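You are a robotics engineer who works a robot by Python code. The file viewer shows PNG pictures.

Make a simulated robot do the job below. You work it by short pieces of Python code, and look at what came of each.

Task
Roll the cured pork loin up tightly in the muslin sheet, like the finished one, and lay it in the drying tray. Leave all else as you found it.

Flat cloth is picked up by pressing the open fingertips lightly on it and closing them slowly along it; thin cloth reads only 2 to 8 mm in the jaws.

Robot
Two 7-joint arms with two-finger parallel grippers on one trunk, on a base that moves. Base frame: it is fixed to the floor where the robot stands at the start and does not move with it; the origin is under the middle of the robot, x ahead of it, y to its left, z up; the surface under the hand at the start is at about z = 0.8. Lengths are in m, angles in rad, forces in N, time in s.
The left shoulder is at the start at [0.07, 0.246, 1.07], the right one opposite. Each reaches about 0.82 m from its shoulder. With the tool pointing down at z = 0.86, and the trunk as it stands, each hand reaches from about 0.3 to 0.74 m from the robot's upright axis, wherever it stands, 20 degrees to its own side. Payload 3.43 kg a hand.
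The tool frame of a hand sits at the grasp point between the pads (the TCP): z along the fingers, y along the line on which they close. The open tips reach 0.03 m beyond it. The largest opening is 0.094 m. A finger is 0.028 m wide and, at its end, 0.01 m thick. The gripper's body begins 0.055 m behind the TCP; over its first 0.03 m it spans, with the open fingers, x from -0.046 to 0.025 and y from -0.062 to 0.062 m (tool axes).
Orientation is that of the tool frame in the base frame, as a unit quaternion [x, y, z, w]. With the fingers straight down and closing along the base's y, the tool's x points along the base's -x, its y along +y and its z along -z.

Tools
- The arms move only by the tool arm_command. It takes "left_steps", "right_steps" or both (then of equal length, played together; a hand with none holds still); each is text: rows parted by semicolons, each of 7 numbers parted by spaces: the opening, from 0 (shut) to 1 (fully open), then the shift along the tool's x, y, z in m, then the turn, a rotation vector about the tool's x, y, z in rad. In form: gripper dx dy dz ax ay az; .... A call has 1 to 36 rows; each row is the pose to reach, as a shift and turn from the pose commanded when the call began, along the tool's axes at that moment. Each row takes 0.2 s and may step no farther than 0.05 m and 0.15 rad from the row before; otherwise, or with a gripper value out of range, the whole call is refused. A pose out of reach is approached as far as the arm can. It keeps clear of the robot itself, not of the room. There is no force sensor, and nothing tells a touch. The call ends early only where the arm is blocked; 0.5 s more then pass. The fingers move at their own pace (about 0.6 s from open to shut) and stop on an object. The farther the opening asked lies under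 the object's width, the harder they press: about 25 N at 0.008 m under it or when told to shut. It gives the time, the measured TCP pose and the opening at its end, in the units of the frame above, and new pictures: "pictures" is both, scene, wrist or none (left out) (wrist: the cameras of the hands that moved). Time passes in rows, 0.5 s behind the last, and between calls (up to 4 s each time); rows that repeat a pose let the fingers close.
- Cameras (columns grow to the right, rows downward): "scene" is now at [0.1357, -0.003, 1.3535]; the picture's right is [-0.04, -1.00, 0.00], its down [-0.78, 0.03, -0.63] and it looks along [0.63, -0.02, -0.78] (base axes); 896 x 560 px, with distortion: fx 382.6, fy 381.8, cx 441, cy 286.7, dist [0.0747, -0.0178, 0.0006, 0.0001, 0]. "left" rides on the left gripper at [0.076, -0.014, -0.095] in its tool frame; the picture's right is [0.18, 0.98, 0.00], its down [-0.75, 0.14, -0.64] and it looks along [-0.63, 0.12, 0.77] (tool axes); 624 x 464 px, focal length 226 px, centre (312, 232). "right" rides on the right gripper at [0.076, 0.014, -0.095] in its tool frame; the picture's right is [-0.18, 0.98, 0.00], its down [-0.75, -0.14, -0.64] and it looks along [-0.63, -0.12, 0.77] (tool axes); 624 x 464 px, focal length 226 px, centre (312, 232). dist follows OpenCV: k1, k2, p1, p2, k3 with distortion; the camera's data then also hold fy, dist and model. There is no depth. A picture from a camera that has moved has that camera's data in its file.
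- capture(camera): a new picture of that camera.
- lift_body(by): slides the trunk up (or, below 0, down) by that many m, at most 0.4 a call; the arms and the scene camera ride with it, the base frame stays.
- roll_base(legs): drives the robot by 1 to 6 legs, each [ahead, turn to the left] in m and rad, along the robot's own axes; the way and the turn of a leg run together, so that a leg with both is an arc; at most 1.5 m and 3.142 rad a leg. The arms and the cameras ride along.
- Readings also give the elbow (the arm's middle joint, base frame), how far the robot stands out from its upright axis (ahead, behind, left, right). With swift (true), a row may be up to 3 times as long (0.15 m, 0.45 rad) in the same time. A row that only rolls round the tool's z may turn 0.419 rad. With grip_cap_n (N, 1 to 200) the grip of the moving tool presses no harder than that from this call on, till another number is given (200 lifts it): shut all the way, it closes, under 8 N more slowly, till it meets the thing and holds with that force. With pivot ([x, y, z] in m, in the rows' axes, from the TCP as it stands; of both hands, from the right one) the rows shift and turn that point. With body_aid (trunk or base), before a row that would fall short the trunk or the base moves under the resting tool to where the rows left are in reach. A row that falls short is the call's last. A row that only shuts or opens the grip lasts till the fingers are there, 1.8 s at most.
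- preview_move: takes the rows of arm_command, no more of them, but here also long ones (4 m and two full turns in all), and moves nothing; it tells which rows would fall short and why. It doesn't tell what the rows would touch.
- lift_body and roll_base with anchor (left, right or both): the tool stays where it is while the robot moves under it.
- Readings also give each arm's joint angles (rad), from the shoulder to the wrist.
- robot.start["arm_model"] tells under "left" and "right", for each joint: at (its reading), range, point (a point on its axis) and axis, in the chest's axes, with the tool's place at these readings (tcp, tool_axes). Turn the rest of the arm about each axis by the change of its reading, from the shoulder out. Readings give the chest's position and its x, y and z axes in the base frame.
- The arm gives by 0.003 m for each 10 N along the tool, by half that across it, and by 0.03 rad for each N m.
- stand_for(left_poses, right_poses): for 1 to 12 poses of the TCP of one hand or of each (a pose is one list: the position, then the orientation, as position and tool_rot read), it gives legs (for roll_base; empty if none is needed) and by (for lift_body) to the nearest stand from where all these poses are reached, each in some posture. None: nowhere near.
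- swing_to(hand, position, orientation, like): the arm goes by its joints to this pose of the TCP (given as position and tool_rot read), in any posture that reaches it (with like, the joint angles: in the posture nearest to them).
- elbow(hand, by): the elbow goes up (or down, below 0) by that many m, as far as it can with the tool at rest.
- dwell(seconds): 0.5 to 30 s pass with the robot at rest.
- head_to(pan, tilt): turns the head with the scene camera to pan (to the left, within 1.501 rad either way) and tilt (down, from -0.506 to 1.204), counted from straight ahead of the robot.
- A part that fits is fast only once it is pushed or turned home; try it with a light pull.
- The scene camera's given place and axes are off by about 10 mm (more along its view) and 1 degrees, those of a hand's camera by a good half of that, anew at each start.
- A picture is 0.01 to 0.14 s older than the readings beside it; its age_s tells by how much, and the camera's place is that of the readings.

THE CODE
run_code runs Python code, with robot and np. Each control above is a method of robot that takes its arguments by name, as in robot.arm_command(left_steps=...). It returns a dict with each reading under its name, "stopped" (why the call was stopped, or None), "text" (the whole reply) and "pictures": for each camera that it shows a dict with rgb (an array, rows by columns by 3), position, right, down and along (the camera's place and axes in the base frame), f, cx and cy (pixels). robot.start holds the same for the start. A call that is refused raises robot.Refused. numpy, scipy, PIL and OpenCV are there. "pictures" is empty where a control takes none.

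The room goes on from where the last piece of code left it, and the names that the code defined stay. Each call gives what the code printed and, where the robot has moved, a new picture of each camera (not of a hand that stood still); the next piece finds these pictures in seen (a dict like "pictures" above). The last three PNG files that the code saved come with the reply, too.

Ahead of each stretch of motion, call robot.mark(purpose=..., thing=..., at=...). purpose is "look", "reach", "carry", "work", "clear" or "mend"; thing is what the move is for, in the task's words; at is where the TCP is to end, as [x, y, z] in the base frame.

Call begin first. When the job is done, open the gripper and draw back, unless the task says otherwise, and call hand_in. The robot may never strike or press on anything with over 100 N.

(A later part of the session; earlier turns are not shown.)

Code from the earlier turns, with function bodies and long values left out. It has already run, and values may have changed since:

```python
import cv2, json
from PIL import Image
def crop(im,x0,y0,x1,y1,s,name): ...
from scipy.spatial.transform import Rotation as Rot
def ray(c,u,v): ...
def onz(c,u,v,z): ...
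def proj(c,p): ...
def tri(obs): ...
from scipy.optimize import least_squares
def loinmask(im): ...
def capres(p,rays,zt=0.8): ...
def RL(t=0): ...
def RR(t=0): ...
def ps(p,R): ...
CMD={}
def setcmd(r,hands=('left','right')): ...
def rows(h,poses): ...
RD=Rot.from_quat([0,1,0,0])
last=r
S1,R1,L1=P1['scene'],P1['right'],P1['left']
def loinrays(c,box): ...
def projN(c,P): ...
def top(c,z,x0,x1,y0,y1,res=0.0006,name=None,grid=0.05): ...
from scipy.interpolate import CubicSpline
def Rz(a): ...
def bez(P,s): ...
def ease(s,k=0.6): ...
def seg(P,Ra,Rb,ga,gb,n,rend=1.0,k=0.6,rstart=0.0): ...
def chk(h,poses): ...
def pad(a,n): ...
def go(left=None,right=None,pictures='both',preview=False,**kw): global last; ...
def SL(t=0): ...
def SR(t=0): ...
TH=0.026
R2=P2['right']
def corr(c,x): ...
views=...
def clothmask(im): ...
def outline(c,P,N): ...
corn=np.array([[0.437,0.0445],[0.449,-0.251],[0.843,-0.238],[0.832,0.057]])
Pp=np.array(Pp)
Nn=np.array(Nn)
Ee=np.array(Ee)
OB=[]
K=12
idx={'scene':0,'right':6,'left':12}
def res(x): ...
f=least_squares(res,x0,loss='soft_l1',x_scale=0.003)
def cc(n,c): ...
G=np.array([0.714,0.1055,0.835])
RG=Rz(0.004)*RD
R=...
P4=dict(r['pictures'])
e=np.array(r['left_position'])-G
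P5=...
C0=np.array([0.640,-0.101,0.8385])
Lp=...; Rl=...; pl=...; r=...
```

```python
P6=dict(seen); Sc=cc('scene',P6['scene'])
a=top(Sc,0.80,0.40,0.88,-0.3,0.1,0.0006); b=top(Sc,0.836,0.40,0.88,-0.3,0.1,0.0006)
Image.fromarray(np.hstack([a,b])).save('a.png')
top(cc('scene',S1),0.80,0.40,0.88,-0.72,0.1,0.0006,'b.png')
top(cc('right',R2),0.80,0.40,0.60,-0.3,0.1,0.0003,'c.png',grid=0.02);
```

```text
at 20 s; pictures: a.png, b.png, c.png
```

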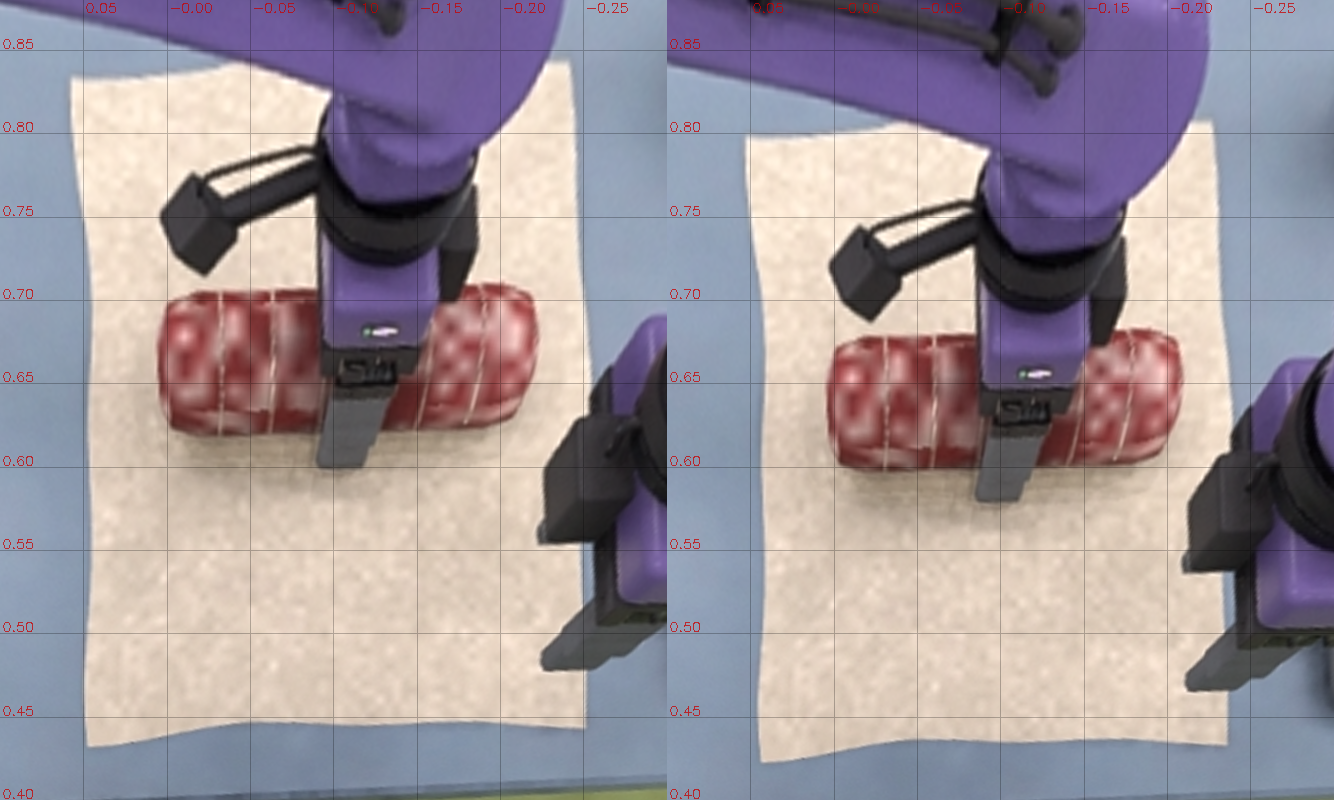

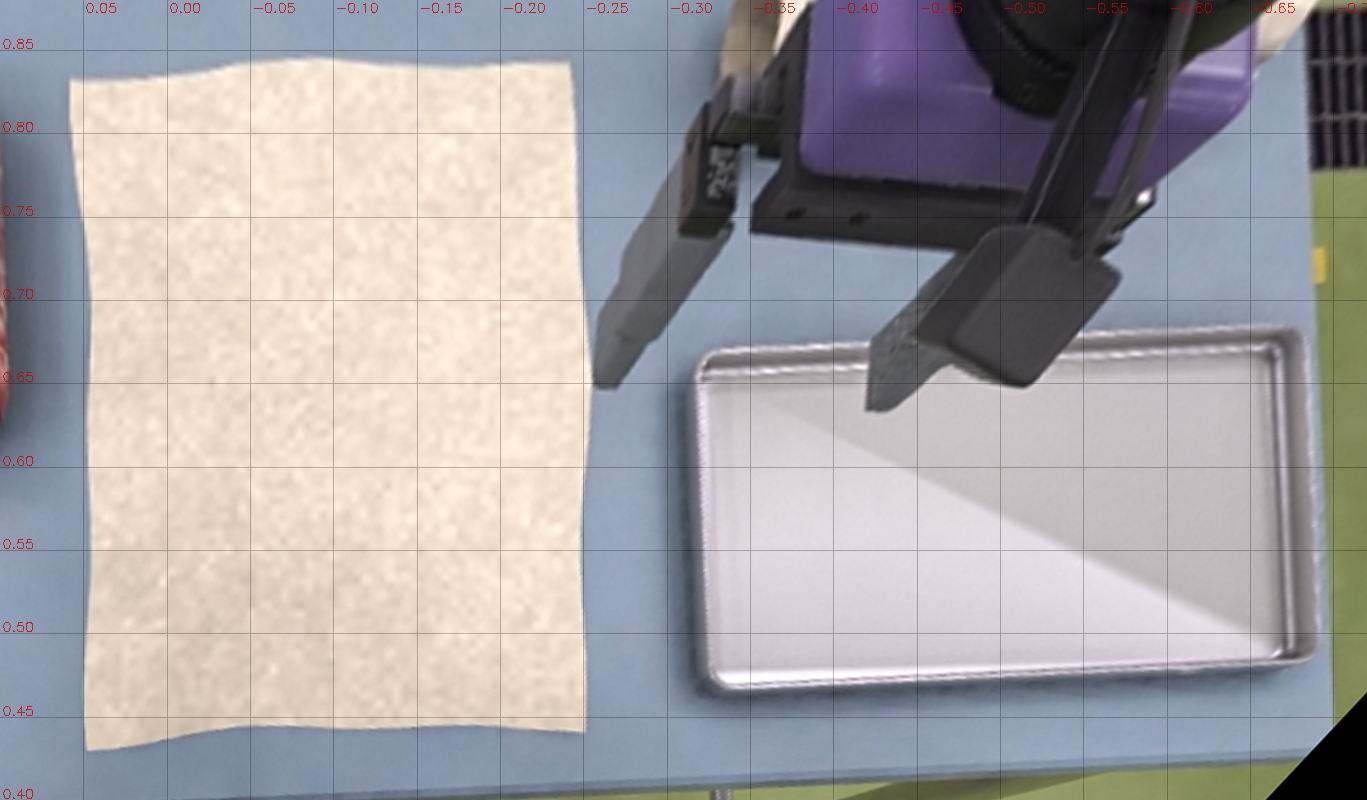

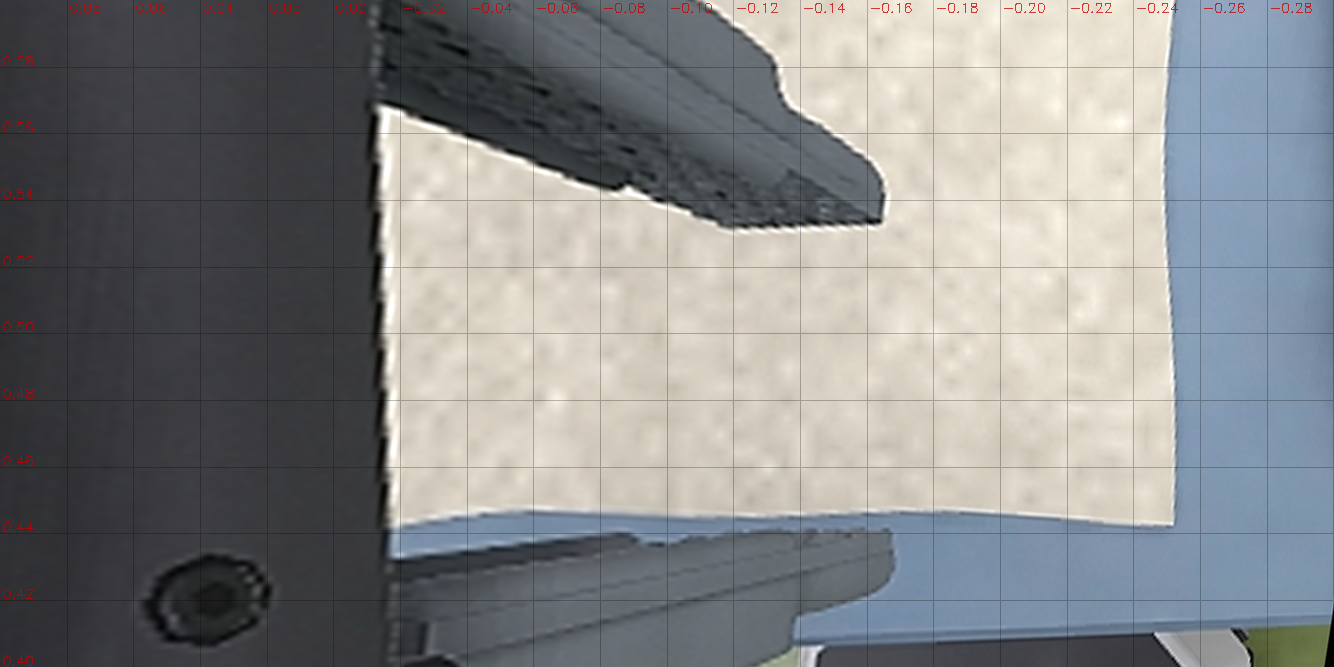

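```python
CMD['right']=(np.array([0.4781,-0.2008,0.9296]),CMD['right'][1])
pl,Rl=CMD['left']; pr,Rr=CMD['right']
p1=pl+[0,0,-0.0015]
A=[(0,p1,Rl),(1,p1,Rl)]+[(1,p1+[0,0,dz],Rl) for dz in (0.012,0.035,0.06,0.078)]
PL=np.array([0.480,-0.018,0.842]); PR=np.array([0.483,-0.188,0.842])
p2=A[-1][1]
B=seg([p2,[0.58,-0.07,0.935],[PL[0],PL[1],0.92],PL],Rl,SL(),1,0.55,11,k=0.5)
B=[(max(0.55,1-0.075*max(0,i-1)),p,R) for i,(g,p,R) in enumerate(B)]
Br=seg([pr,[PR[0],PR[1],0.89],PR],Rr,SR(),0.55,0.55,11)
go(A+B,[(0.55,pr,Rr)]*len(A)+Br,preview=True)
robot.mark(purpose="clear",thing="cured pork loin",at=[float(x) for x in p2])
r=go(A); P7=dict(r['pictures'])
robot.mark(purpose="reach",thing="muslin sheet",at=[float(x) for x in PL])
r=go(B,Br); P8=dict(r['pictures'])
Image.fromarray(P7['left']['rgb']).save('a.png')
```

```text
[(17, np.float64(0.0265), 0.0), (17, np.float64(0.0105), 0.0)]
every row is in reach
left t 22.5 pos [0.64, -0.0992, 0.9129] err [ 0.      0.0018 -0.0021] roterr [-0.0029  0.0056 -0.0005] gap 0.094 q [2.224, -0.065, 0.885, 1.419, -0.339, -1.318, -0.063]
left t 26.0 pos [0.4792, -0.016, 0.8414] err [-0.0008  0.002  -0.0006] roterr [-0.0043  0.0014 -0.0005] gap 0.0522 q [2.471, 0.023, 0.81, 2.194, -0.668, -0.75, 0.164]
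right t 26.0 pos [0.4822, -0.1889, 0.8408] err [-0.0008 -0.0009 -0.0012] roterr [-0.0057  0.0028  0.0023] gap 0.052 q [2.086, 0.881, 0.93, 2.4, -1.11, -1.407, 0.12]
at 26 s; pictures: scene, right, left, a.png
```

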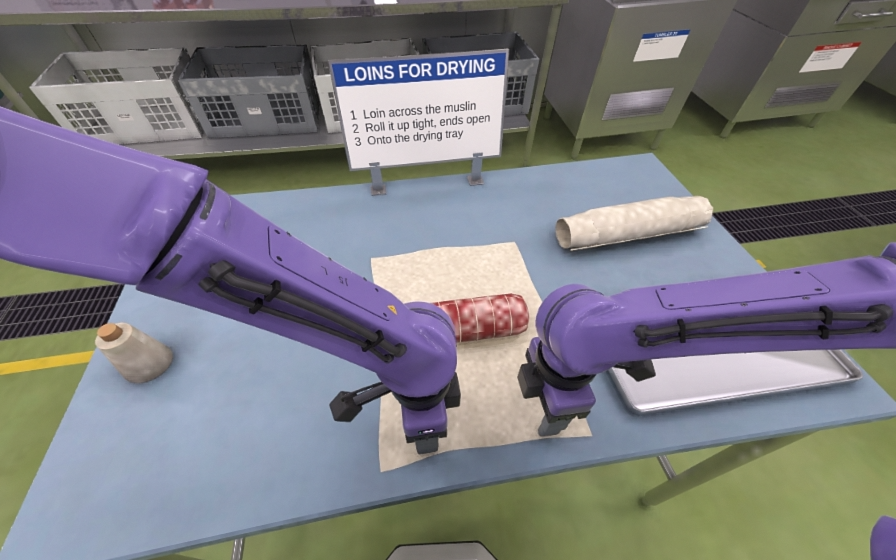

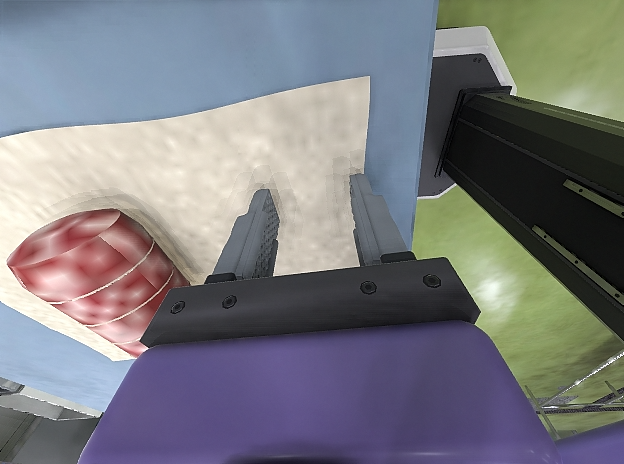

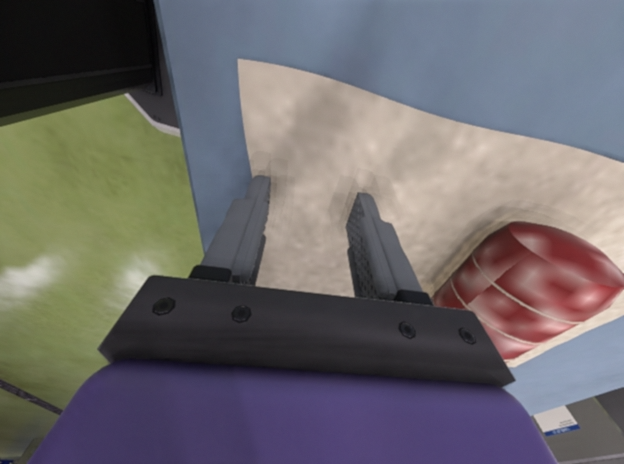

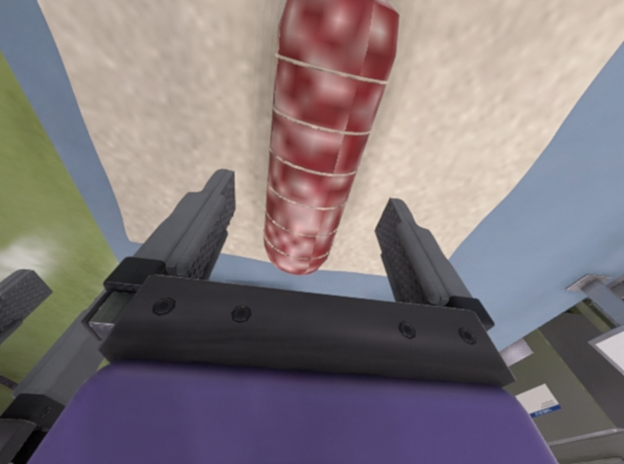

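```python
def gridcrop(im,x0,y0,x1,y1,s):
    c=cv2.resize(np.ascontiguousarray(im[y0:y1,x0:x1]),None,fx=s,fy=s,interpolation=cv2.INTER_CUBIC); g=c.copy()
    for u in range((x0+9)//10*10,x1,10):
        j=int((u-x0+0.5)*s); cv2.line(g,(j,0),(j,c.shape[0]),(255,0,0),1); cv2.putText(c,str(u),(j+2,12),0,0.4,(200,0,0),1)
    for v in range((y0+9)//10*10,y1,10):
        i=int((v-y0+0.5)*s); cv2.line(g,(0,i),(c.shape[1],i),(255,0,0),1); cv2.putText(c,str(v),(2,i-2),0,0.4,(200,0,0),1)
    return (0.8*c+0.2*g).astype(np.uint8)
Image.fromarray(np.vstack([gridcrop(P7['left']['rgb'],205,155,425,245,6),gridcrop(P8['left']['rgb'],205,140,425,245,6)])).save('a.png')
Image.fromarray(np.vstack([gridcrop(R1['rgb'],200,155,420,245,6),gridcrop(P8['right']['rgb'],200,140,420,245,6)])).save('b.png')
crop(P8['scene']['rgb'],545,185,725,265,7,'c.png')
```

```text
at 26 s; pictures: a.png, b.png, c.png
```

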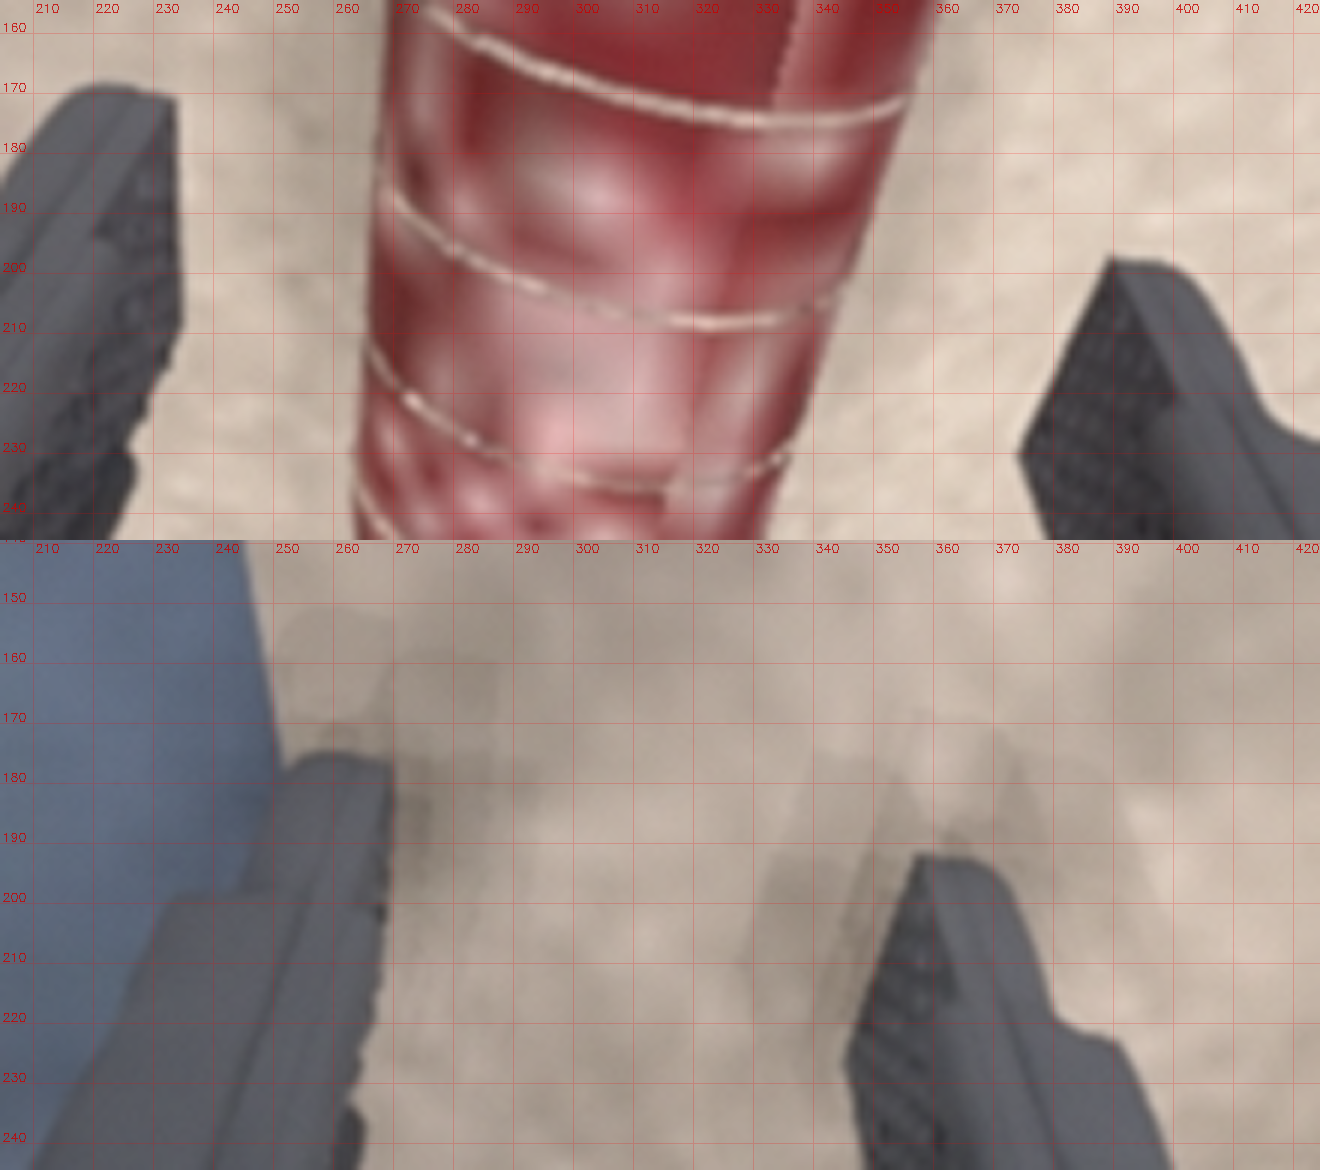

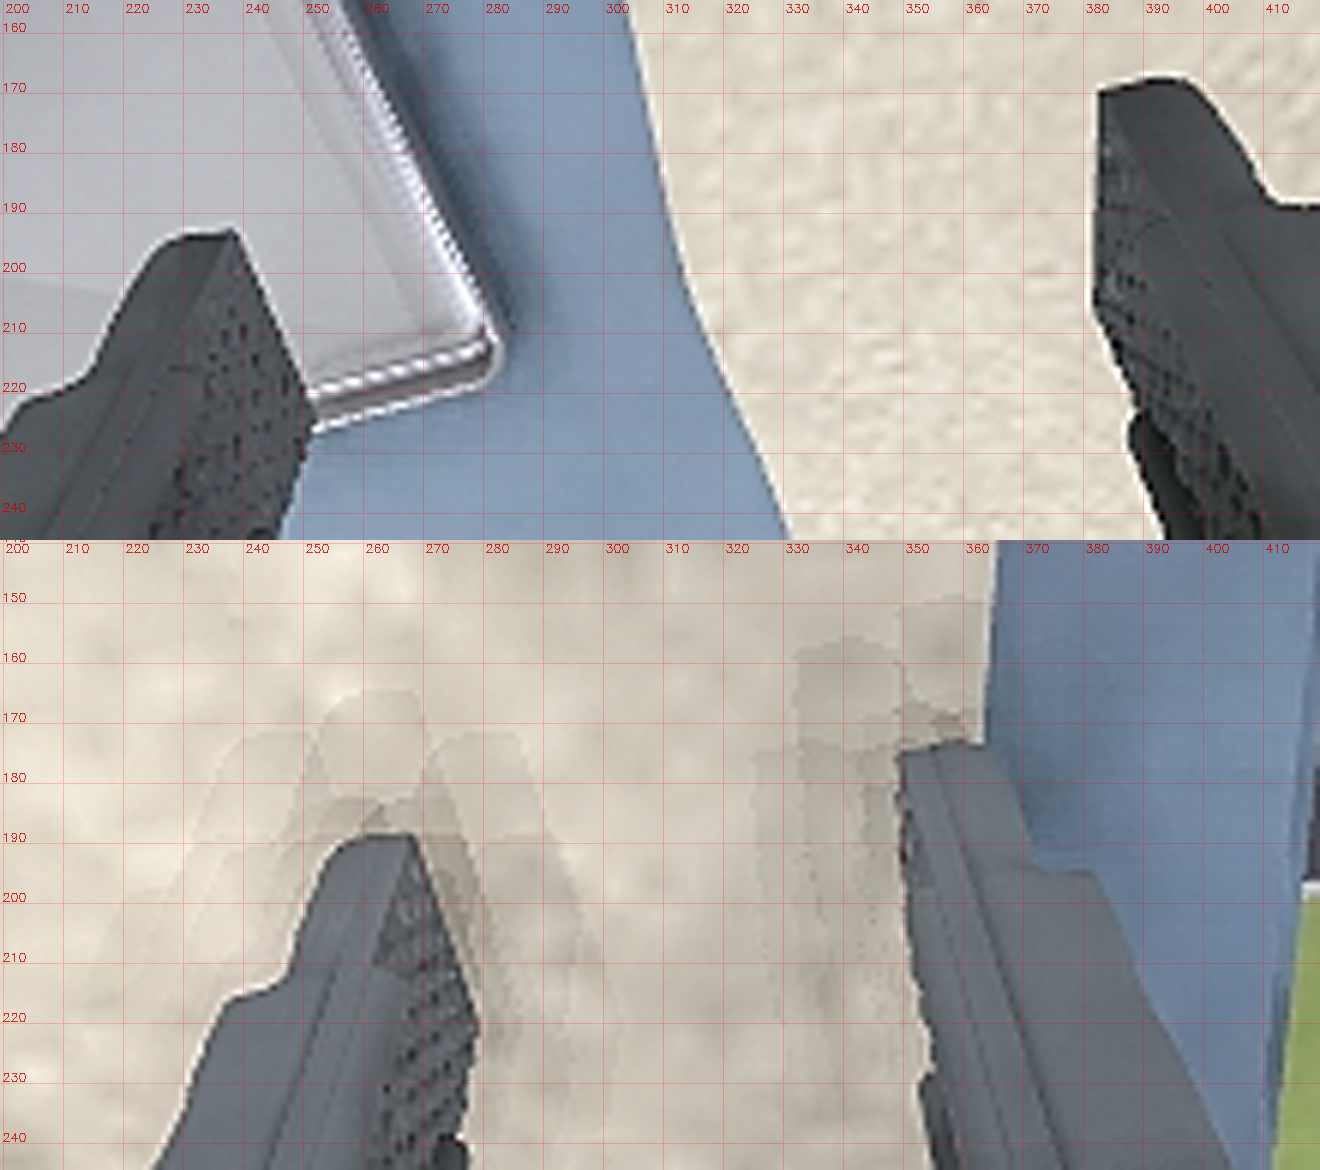

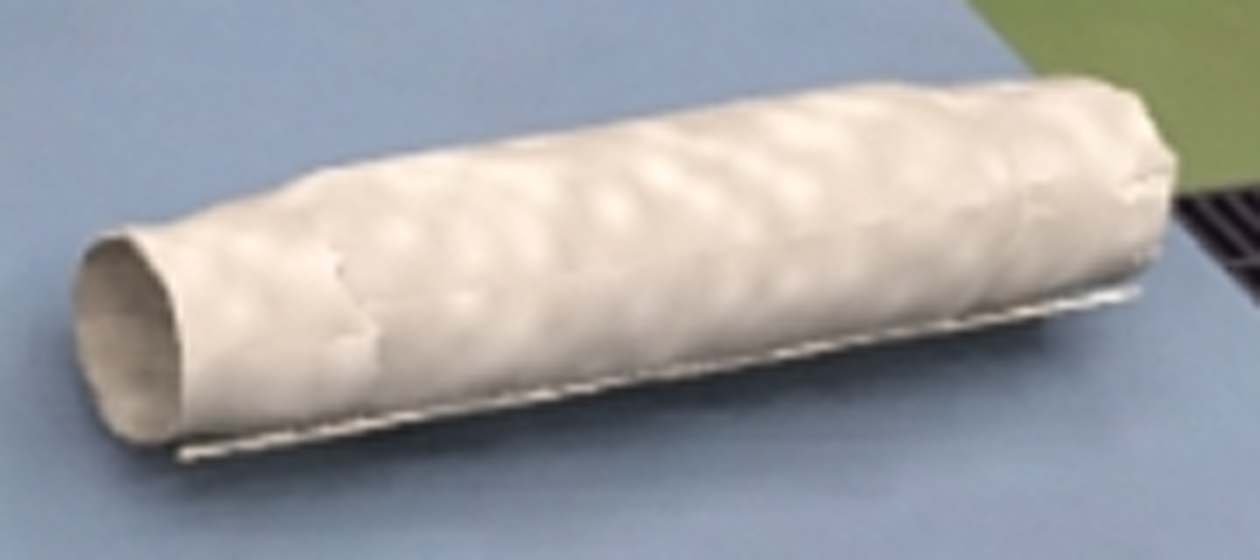

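```python
def toolcam(n,r):
    c=r['pictures'][n]; p=np.array(r[n+'_position']); R=Rot.from_quat(r[n+'_tool_rot']).inv(); d=dict(c)
    d['position']=R.apply(c['position']-p)
    for k in('right','down','along'): d[k]=R.apply(c[k])
    return d
TC={n:toolcam(n,last) for n in('left','right')}
print({n:TC[n]['position'] for n in TC})
TC['left']['position']=np.array([0.076,-0.0145,-0.095]) if False else TC['left']['position']
FO={'left':[(1,-0.047,233.7,171),(-1,-0.047,235,209),(1,0.047,389.3,197.2),(-1,0.047,374.2,230.3),(1,-0.026,270,176.8),(1,0.026,357.3,191.8),(-1,0.026,345.3,226)],
'right':[(1,-0.047,238.7,192.7),(-1,-0.047,252,225),(1,0.047,382.5,169.5),(-1,0.047,381.7,205),(1,-0.026,268.3,188.3),(-1,-0.026,279.2,221),(1,0.026,349.3,174.8)]}
views+= [('left',P6['left']),('left',P7['left']),('left',P8['left']),('right',P8['right']),('left',P5['left'])]
for vi in range(10,len(views)):
    n,c=views[vi]; cnt=[]
    for e in range(4):
        o=outline(cc(n,c),Pp[Ee==e],Nn[Ee==e]); cnt.append(len(o))
        if o:
            A=np.stack([c['right'],c['down'],c['along']],1); OB.append((vi,e,np.array([ray(c,*uv)[1]@A for uv in o])))
    print(n,cnt)
NV=len(views); B0=19+4*K
def res2(x):
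    z=x[18]; out=[]; cams=[corr(corr(c,x[idx[n]:idx[n]+6]),x[B0+4+6*i:B0+10+6*i]) for i,(n,c) in enumerate(views)]
    sps=[CubicSpline(np.linspace(0,1,K),x[19+e*K:19+(e+1)*K]) for e in range(4)]
    for vi,e,D in OB:
        c=cams[vi]; d=D@np.stack([c['right'],c['down'],c['along']]); t=(z-c['position'][2])/d[:,2]; Q=(c['position']+d*t[:,None])[:,:2]
        a,b=corn[e],corn[(e+1)%4]; L=np.linalg.norm(b-a); tt=(b-a)/L; nn=np.array([tt[1],-tt[0]])
        out.append(((Q-a)@nn-sps[e]((Q-a)@tt/L))/(0.0003+t*0.002))
    w,zt,dg,xo=x[B0:B0+4]
    for n in FO:
        c=corr(TC[n],x[idx[n]:idx[n]+6])
        for s,y,u,v in FO[n]: out.append((proj(c,[xo+s*(0.014+w),y+np.sign(y)*dg,0.03+zt])-[u,v])/0.6)
    out.append(x[B0:B0+4]/[0.003,0.0005,0.0007,0.001])
    out.append(x[0:3]/0.008); out.append(x[3:6]/0.012)
    for k in (6,12): out.append(x[k:k+3]/0.005); out.append(x[k+3:k+6]/0.008)
    out.append(x[19:B0]/0.05); out.append((x[B0+4:].reshape(-1,6)/[.001,.001,.001,.003,.003,.003]).ravel())
    return np.concatenate(out)
x0=np.zeros(B0+4+6*NV); x0[:B0]=f.x[:B0] if len(f.x)>=B0 else 0
f2=least_squares(res2,x0,loss='soft_l1',x_scale=0.003,max_nfev=30); XC={n:f2.x[i:i+6] for n,i in idx.items()}
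print(XC,'z',f2.x[18],'sd',np.sqrt(np.linalg.inv(f2.jac.T@f2.jac)[18,18]),np.std(f2.fun),f2.x[B0:B0+4])
a=top(cc('left',P8['left']),f2.x[18],0.41,0.56,-0.08,0.07,0.00025,grid=0.01); b=top(cc('right',P8['right']),f2.x[18],0.41,0.56,-0.28,-0.13,0.00025,grid=0.01)
Image.fromarray(np.hstack([a[:600],b[:600]])).save('a.png')
```

```text
{'left': array([ 0.0758, -0.0148, -0.0948]), 'right': array([ 0.0746,  0.0132, -0.0948])}
left [5, 2, 14, 0]
left [16, 10, 21, 0]
left [1, 0, 14, 12]
right [3, 10, 15, 1]
left [0, 0, 10, 0]
{'scene': array([-0.0059,  0.0036, -0.0167,  0.0053,  0.0089,  0.005 ]), 'right': array([ 0.0015,  0.0013, -0.0103,  0.0062, -0.0035, -0.0062]), 'left': array([ 0.001 , -0.0014,  0.0013,  0.0086,  0.0007,  0.0005])} z 0.7992819052938636 sd 0.0013589206653975884 0.2611659214099789 [-0.0005  0.      0.0007 -0.0003]
at 26 s; pictures: a.png
```

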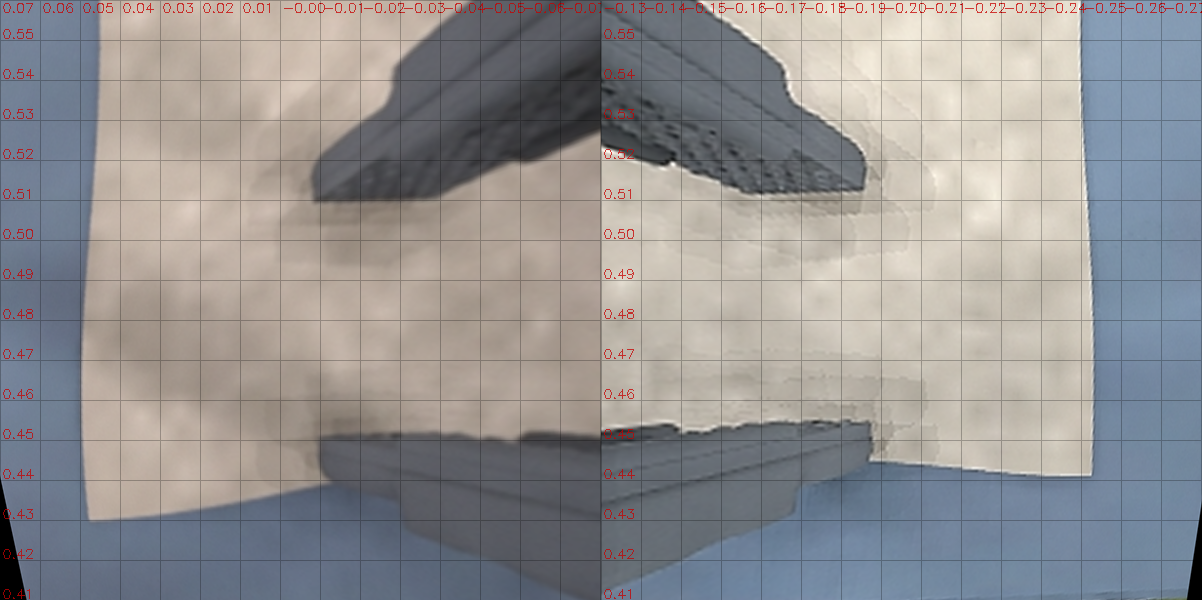

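```python
robot.mark(purpose="reach",thing="muslin sheet",at=[0.480,-0.018,0.828])
pl,Rl=CMD['left']; pr,Rr=CMD['right']
zs=(0.836,0.831,0.8283)
r=go([(0.55,np.array([pl[0],pl[1],z]),Rl) for z in zs],[(0.55,np.array([pr[0],pr[1],z]),Rr) for z in zs]); P9=dict(r['pictures'])
def hand_height(n,c0,c1,z=0.7993,box=None):
    # true descent between two pictures from the cloth texture
    c0=cc(n,c0); c1=cc(n,c1); p=CMD[n][0]; sg=1 if n=='left' else -1
    xs=np.arange(p[0]-0.02,p[0]+0.06,0.0005); ys=p[1]+sg*np.arange(0.03,0.058,0.0005); Y,X=np.meshgrid(ys,xs); Pq=np.stack([X,Y,np.full_like(X,z)],-1)
    def samp(c,d):
        u,v=projN(c,Pq-d); g=cv2.remap(cv2.GaussianBlur(c['rgb'].astype(np.float32).mean(2),(0,0),1.0),u,v,cv2.INTER_CUBIC); g=g-cv2.GaussianBlur(g,(0,0),10); return g/g.std()
    a=samp(c0,np.zeros(3)); f=least_squares(lambda d:(samp(c1,d-1)-a).ravel(),np.ones(3),diff_step=2e-4,x_scale=0.001)
    return c1['position']+(f.x-1)-c0['position'],np.std(f.fun)
for n in('left','right'): print(n,hand_height(n,P8[n],P9[n]))
```

```text
left t 27.1 pos [0.4785, -0.017, 0.8313] err [-0.0015  0.001   0.003 ] roterr [-0.0043  0.0014 -0.0005] gap 0.0522 q [2.452, -0.005, 0.794, 2.183, -0.689, -0.723, 0.168]
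right t 27.1 pos [0.4819, -0.1867, 0.8306] err [-0.0011  0.0013  0.0023] roterr [-0.0043  0.0014  0.0023] gap 0.052 q [2.063, 0.873, 0.915, 2.395, -1.15, -1.386, 0.122]
left (array([ 0.0004, -0.0007, -0.011 ]), np.float32(0.6237601))
right (array([-0.0017, -0.0002, -0.0093]), np.float32(0.4522906))
at 27 s; pictures: scene, right, left
```

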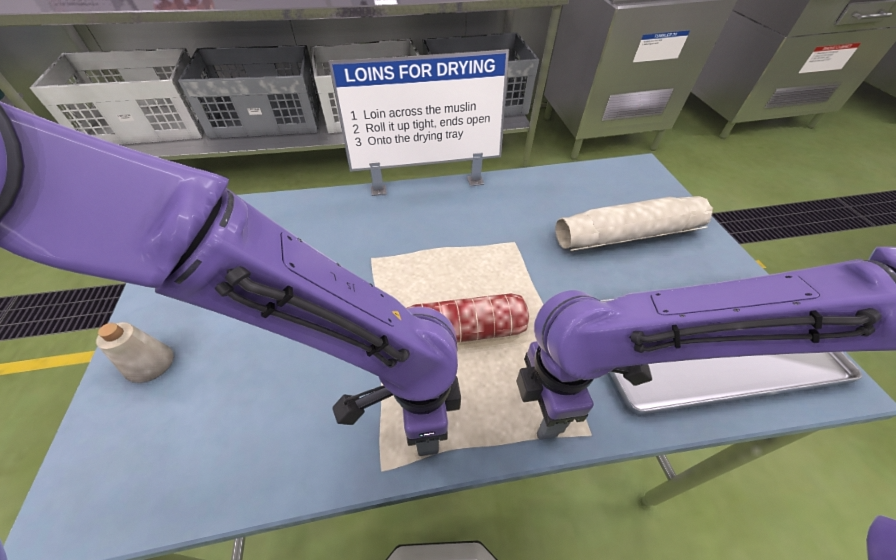

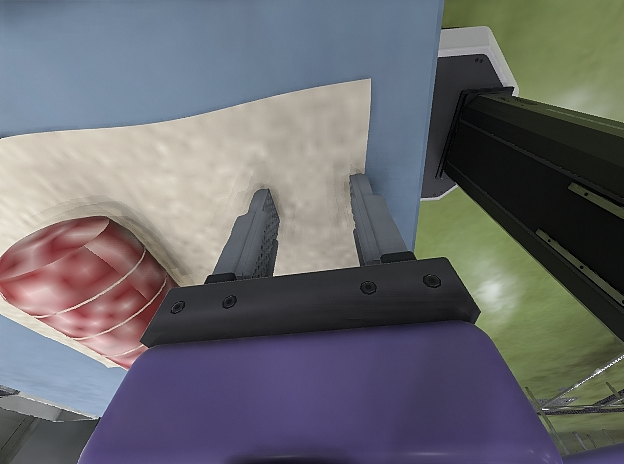

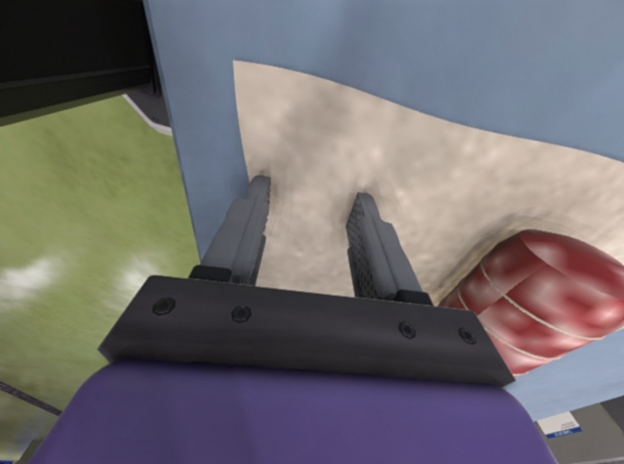

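```python
EX=np.array([np.cos(TH),np.sin(TH),0]); EY=np.array([-np.sin(TH),np.cos(TH),0]); EZ=np.array([0,0,1.])
pl,Rl=CMD['left']; pr,Rr=CMD['right']
n=8; A=[];B=[]
for i in range(1,n+1):
    g=0.55*(1-i/n); d=0.024*min(1,(i+0.5)/n)
    A.append((g,pl+EX*d+EZ*0.001,Rl)); B.append((g,pr+EX*d+EZ*0.001,Rr))
A.append(A[-1]);B.append(B[-1])
robot.mark(purpose="reach",thing="muslin sheet",at=[float(x) for x in A[-1][1]])
r=go(A,B); P10=dict(r['pictures'])
```

```text
left t 29.1 pos [0.5024, -0.0157, 0.8321] err [-0.0016  0.0017  0.0028] roterr [-0.0085  0.0027 -0.0005] gap 0.0061 q [2.419, 0.021, 0.773, 2.124, -0.672, -0.764, 0.112]
right t 29.1 pos [0.5045, -0.1874, 0.8308] err [-0.0025 -0.      0.0015] roterr [-0.0029  0.0028  0.0023] gap 0.002 q [2.04, 0.848, 0.942, 2.313, -1.115, -1.391, 0.072]
at 29 s; pictures: scene, right, left
```

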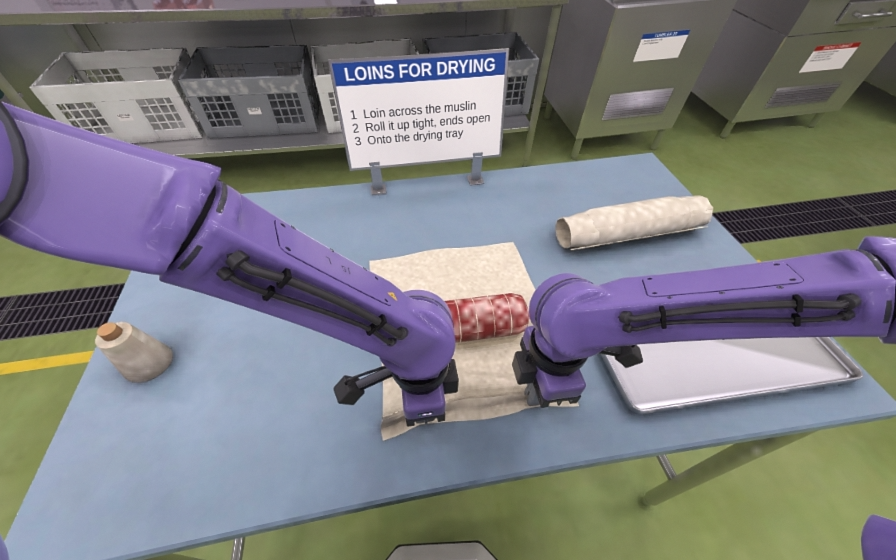

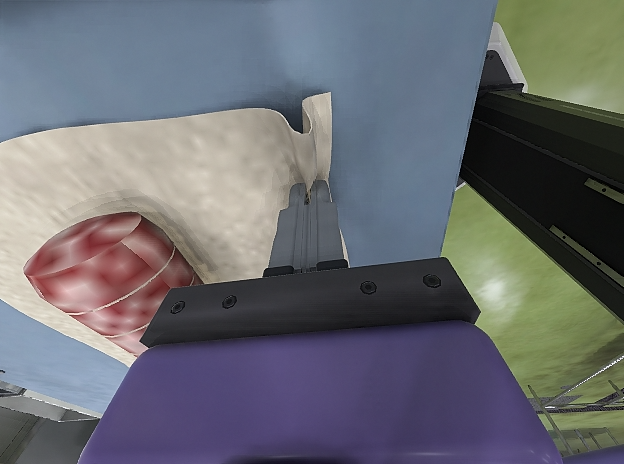

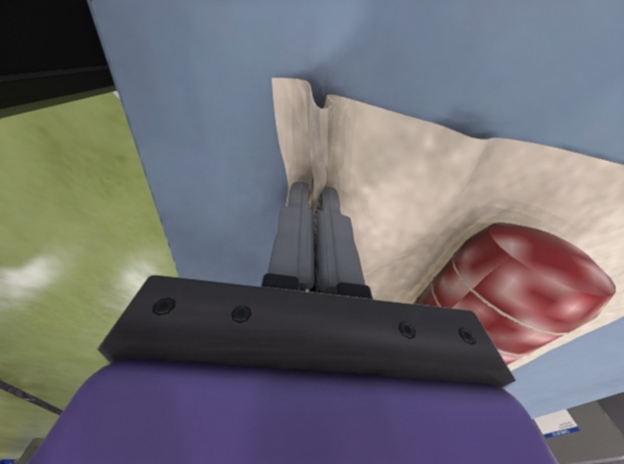

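```python
def silh(c,box,step=3,excl=None):
    x0,y0,x1,y1=box; f=c['rgb'].astype(float); m=((f[...,0]-f[...,1])>24)
    m=m[y0:y1,x0:x1].astype(np.uint8); m=cv2.morphologyEx(m,cv2.MORPH_CLOSE,np.ones((7,7),np.uint8))
    cs,_=cv2.findContours(m,cv2.RETR_EXTERNAL,cv2.CHAIN_APPROX_NONE); cc_=cv2.convexHull(max(cs,key=len)); mm=np.zeros_like(m); cv2.fillPoly(mm,[cc_],1)
    cs,_=cv2.findContours(mm,cv2.RETR_EXTERNAL,cv2.CHAIN_APPROX_NONE); return (cs[0][:,0,:]+[x0,y0])[::step]
def drawcyl(c,cx,cz,r,cy=-0.102,th=TH,half=0.105,img=None,col=(0,255,0)):
    img=c['rgb'].copy() if img is None else img; a=np.array([-np.sin(th),np.cos(th),0]); e=np.array([np.cos(th),np.sin(th),0])
    for s in np.linspace(-half,half,8):
        ph=np.linspace(0,2*np.pi,60); Pq=np.array([cx,cy,cz])+s*a+r*(np.sin(ph)[:,None]*e+np.cos(ph)[:,None]*EZ); u,v=projN(c,Pq)
        cv2.polylines(img,[np.stack([u,v],1).round().astype(np.int32)],False,col,1)
    return img
def cylfit(sets,r=None,x0=(0.64,0.836,TH,0.0357)):
    def fn(p):
        a=np.array([-np.sin(p[2]),np.cos(p[2]),0]); c0=np.array([p[0],-0.102,p[1]]); out=[]
        for o,d in sets:
            n=np.cross(a,d); out.append(abs((c0-o)@n)/np.linalg.norm(n)-(r or p[3]))
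        return out
    f=least_squares(fn,x0,loss='soft_l1',f_scale=0.001); return f.x,np.std(f.fun)
def sel(c,pts,ylim=0.07,cx=0.64,cz=0.836):
    out=[]
    for u,v in pts:
        o,d=ray(c,float(u),float(v)); t=((np.array([cx,0,cz])-o)[[0,2]]@d[[0,2]])/(d[[0,2]]@d[[0,2]]); q=o+t*d
        if abs(q[1]+0.102)<ylim and abs(np.hypot(q[0]-cx,q[2]-cz)-0.036)<0.008: out.append((o,d))
    return out
c7=cc('left',P7['left']); s7=sel(c7,silh(c7,(255,0,410,280)))
print('after release',cylfit(s7,0.0357),cylfit(s7,0.035),len(s7))
for nm,PP in(('P8',P8),('P10',P10)):
    cl=cc('left',PP['left']); cr=cc('right',PP['right']); cs_=cc('scene',PP['scene'])
    sl=sel(cl,silh(cl,(410,210,624,385))); sr=sel(cr,silh(cr,(0,195,205,380))); ss=sel(cs_,silh(cs_,(456,285,535,350),1))
    print(nm,len(sl),len(sr),len(ss),cylfit(sl+sr+ss),cylfit(sl+sr,0.0357), cylfit(sl+sr+ss+s7) if nm=='P8' else '')
Image.fromarray(np.hstack([drawcyl(cl,0.64,0.836,0.0357),drawcyl(cr,0.64,0.836,0.0357)])).save('a.png')
Image.fromarray(np.hstack([gridcrop(P10['left']['rgb'],250,60,390,230,4),gridcrop(P10['right']['rgb'],230,60,370,230,4)])).save('b.png')
```

```text
after release (array([0.6407, 0.8299, 0.0217, 0.0357]), np.float64(0.0002297084714226502)) (array([0.6404, 0.8333, 0.0217, 0.0357]), np.float64(0.00022520422114160344)) 115
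P8 46 49 112 (array([ 0.6443,  0.8284, -0.0013,  0.036 ]), np.float64(0.0020149673587606083)) (array([ 0.6487,  0.8265, -0.0057,  0.0357]), np.float64(0.0015571032783605226)) (array([0.6408, 0.8311, 0.0224, 0.0354]), np.float64(0.0017364340440354112))
P10 40 39 111 (array([0.6428, 0.8296, 0.0112, 0.036 ]), np.float64(0.0020495787888644623)) (array([0.6486, 0.8271, 0.02  , 0.0357]), np.float64(0.0015303524221596417))
at 29 s; pictures: a.png, b.png
```

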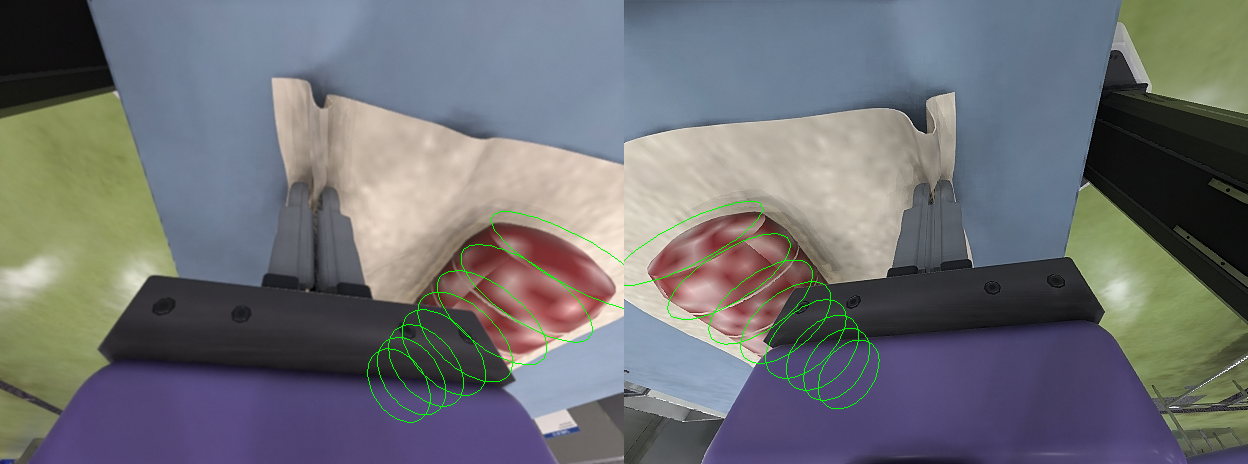

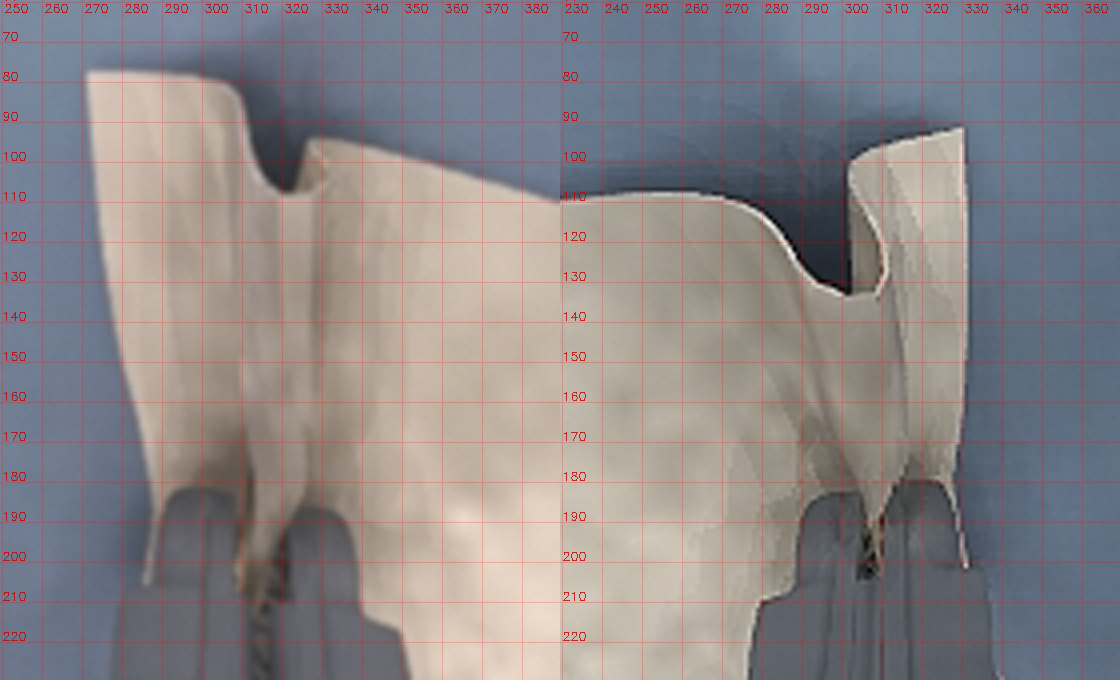

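```python
OFF={'left':np.array([-0.001,0.001,-0.0008]),'right':np.array([-0.001,0,-0.001])}
ORG=np.array([0.641,-0.102,0.0]); ZC=0.835
def pose(h,u,w,z,t,g):
    # fingertip middle at u along the sheet from ORG, w across, height z, tool tilted t (fingers forward > 0)
    R=SL(t) if h=='left' else SR(t); tip=ORG+u*EX+w*EY+z*EZ
    return (g,tip-R.apply([0,0,0.03])-OFF[h],R)
def tipof(h,p=None,R=None):
    if p is None: p,R=CMD[h]; p=p+OFF[h]
    q=np.array(p)+R.apply([0,0,0.03])-ORG; return np.array([q@EX,q@EY,q[2]])
print(tipof('left'),tipof('right'))
WL,WR=tipof('left')[1],tipof('right')[1]
re=0.0365; L0=0.1345
def inv(a): return np.array([-re*np.sin(a),-re*np.cos(a)])+(L0-re*a)*np.array([-np.cos(a),np.sin(a)])
al=np.linspace(0,2.55,60); path=[inv(a) for a in al]; path[0]=np.array([-0.136,-0.035])
endp=np.array([0.002+0.045*np.sin(0.5),0.045*np.cos(0.5)])
e0=path[-1]; path+=[bez([e0,e0+[0.006,-0.005],endp],s) for s in np.linspace(0.1,1,10)]
path=np.array(path); sl=np.r_[0,np.cumsum(np.linalg.norm(np.diff(path,axis=0),axis=1))]; print(sl[-1])
N=18; A=[];B=[]
for i in range(1,N+1):
    s=ease(i/N,0.7); u=np.interp(s*sl[-1],sl,path[:,0]); z=np.interp(s*sl[-1],sl,path[:,1]); t=-0.5*ease(np.clip((s-0.25)/0.75,0,1),0.3)
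    A.append(pose('left',u,WL,ZC+z,t,0)); B.append(pose('right',u,WR,ZC+z,t,0)); print(round(u,4),round(z,4),round(t,2))
go(A,B,preview=True)
```

```text
[-0.1357  0.0892  0.7985] [-0.1372 -0.0818  0.7983]
0.24012669541053766
-0.1343 -0.0298 -0.0
-0.1336 -0.0216 -0.0
-0.132 -0.011 -0.0
-0.1289 0.0014 -0.0
-0.1238 0.0149 -0.0
-0.1164 0.029 -0.02
-0.1065 0.0426 -0.06
-0.0941 0.0551 -0.1
-0.0794 0.0653 -0.16
-0.063 0.0727 -0.21
-0.0459 0.0766 -0.27
-0.029 0.0768 -0.32
-0.0135 0.0735 -0.37
-0.0005 0.0672 -0.41
0.0094 0.0592 -0.44
0.0164 0.0512 -0.47
0.0212 0.0445 -0.49
0.0236 0.0395 -0.5
[(18, np.float64(0.0193), 0.056), (18, np.float64(0.0193), 0.056)]
every row is in reach
at 29 s; pictures: scene
```

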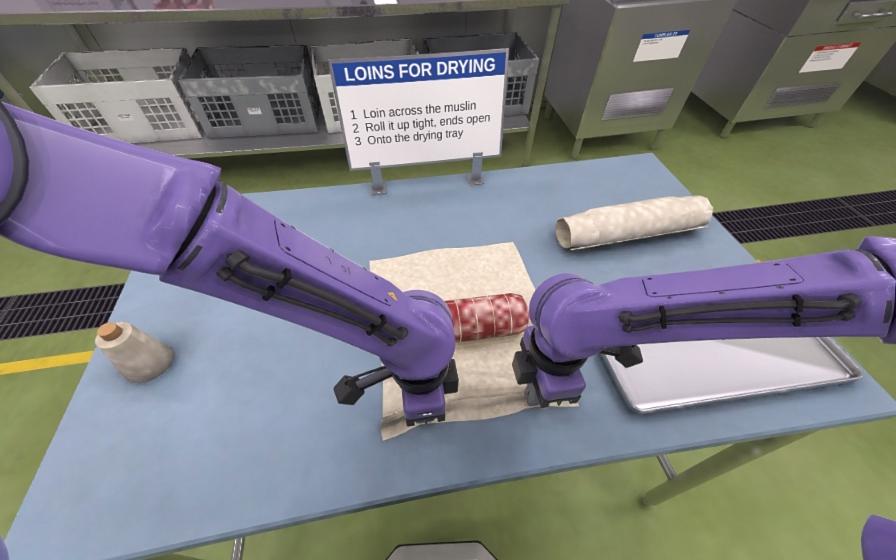

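```python
robot.mark(purpose="work",thing="muslin sheet",at=[float(x) for x in A[-1][1]])
r=go(A[:6],B[:6]); P11=dict(r['pictures'])
Image.fromarray(np.hstack([P11['left']['rgb'],P11['right']['rgb']])).save('a.png')
if r['left_finger_gap']>0.0012 and r['right_finger_gap']>0.0012:
    r=go(A[6:],B[6:]); P12=dict(r['pictures'])
```

```text
left t 31.1 pos [0.5229, -0.016, 0.8951] err [-0.0009  0.0009  0.0003] roterr [0.0016 0.0001 0.0023] gap 0.0017 q [2.485, 0.157, 0.846, 2.072, -0.497, -1.016, 0.054]
right t 31.1 pos [0.5294, -0.1882, 0.8973] err [ 0.0012 -0.0014  0.0023] roterr [ 0.0016  0.0029 -0.0006] gap 0.002 q [2.171, 0.843, 1.019, 2.229, -0.838, -1.529, 0.0]
left t 34.1 pos [0.6766, -0.0113, 0.9012] err [-0.001   0.0016 -0.0004] roterr [-0.0022 -0.0029 -0.0006] gap 0.0017 q [1.967, 0.045, 0.815, 1.045, 0.159, -1.922, -0.202]
right t 34.1 pos [0.682, -0.1836, 0.901] err [-0.0001 -0.0008 -0.0008] roterr [ 0.0022 -0.0011 -0.0003] gap 0.002 q [1.873, 0.272, 0.998, 1.07, -0.058, -2.168, -0.288]
at 34 s; pictures: scene, right, left, a.png
```

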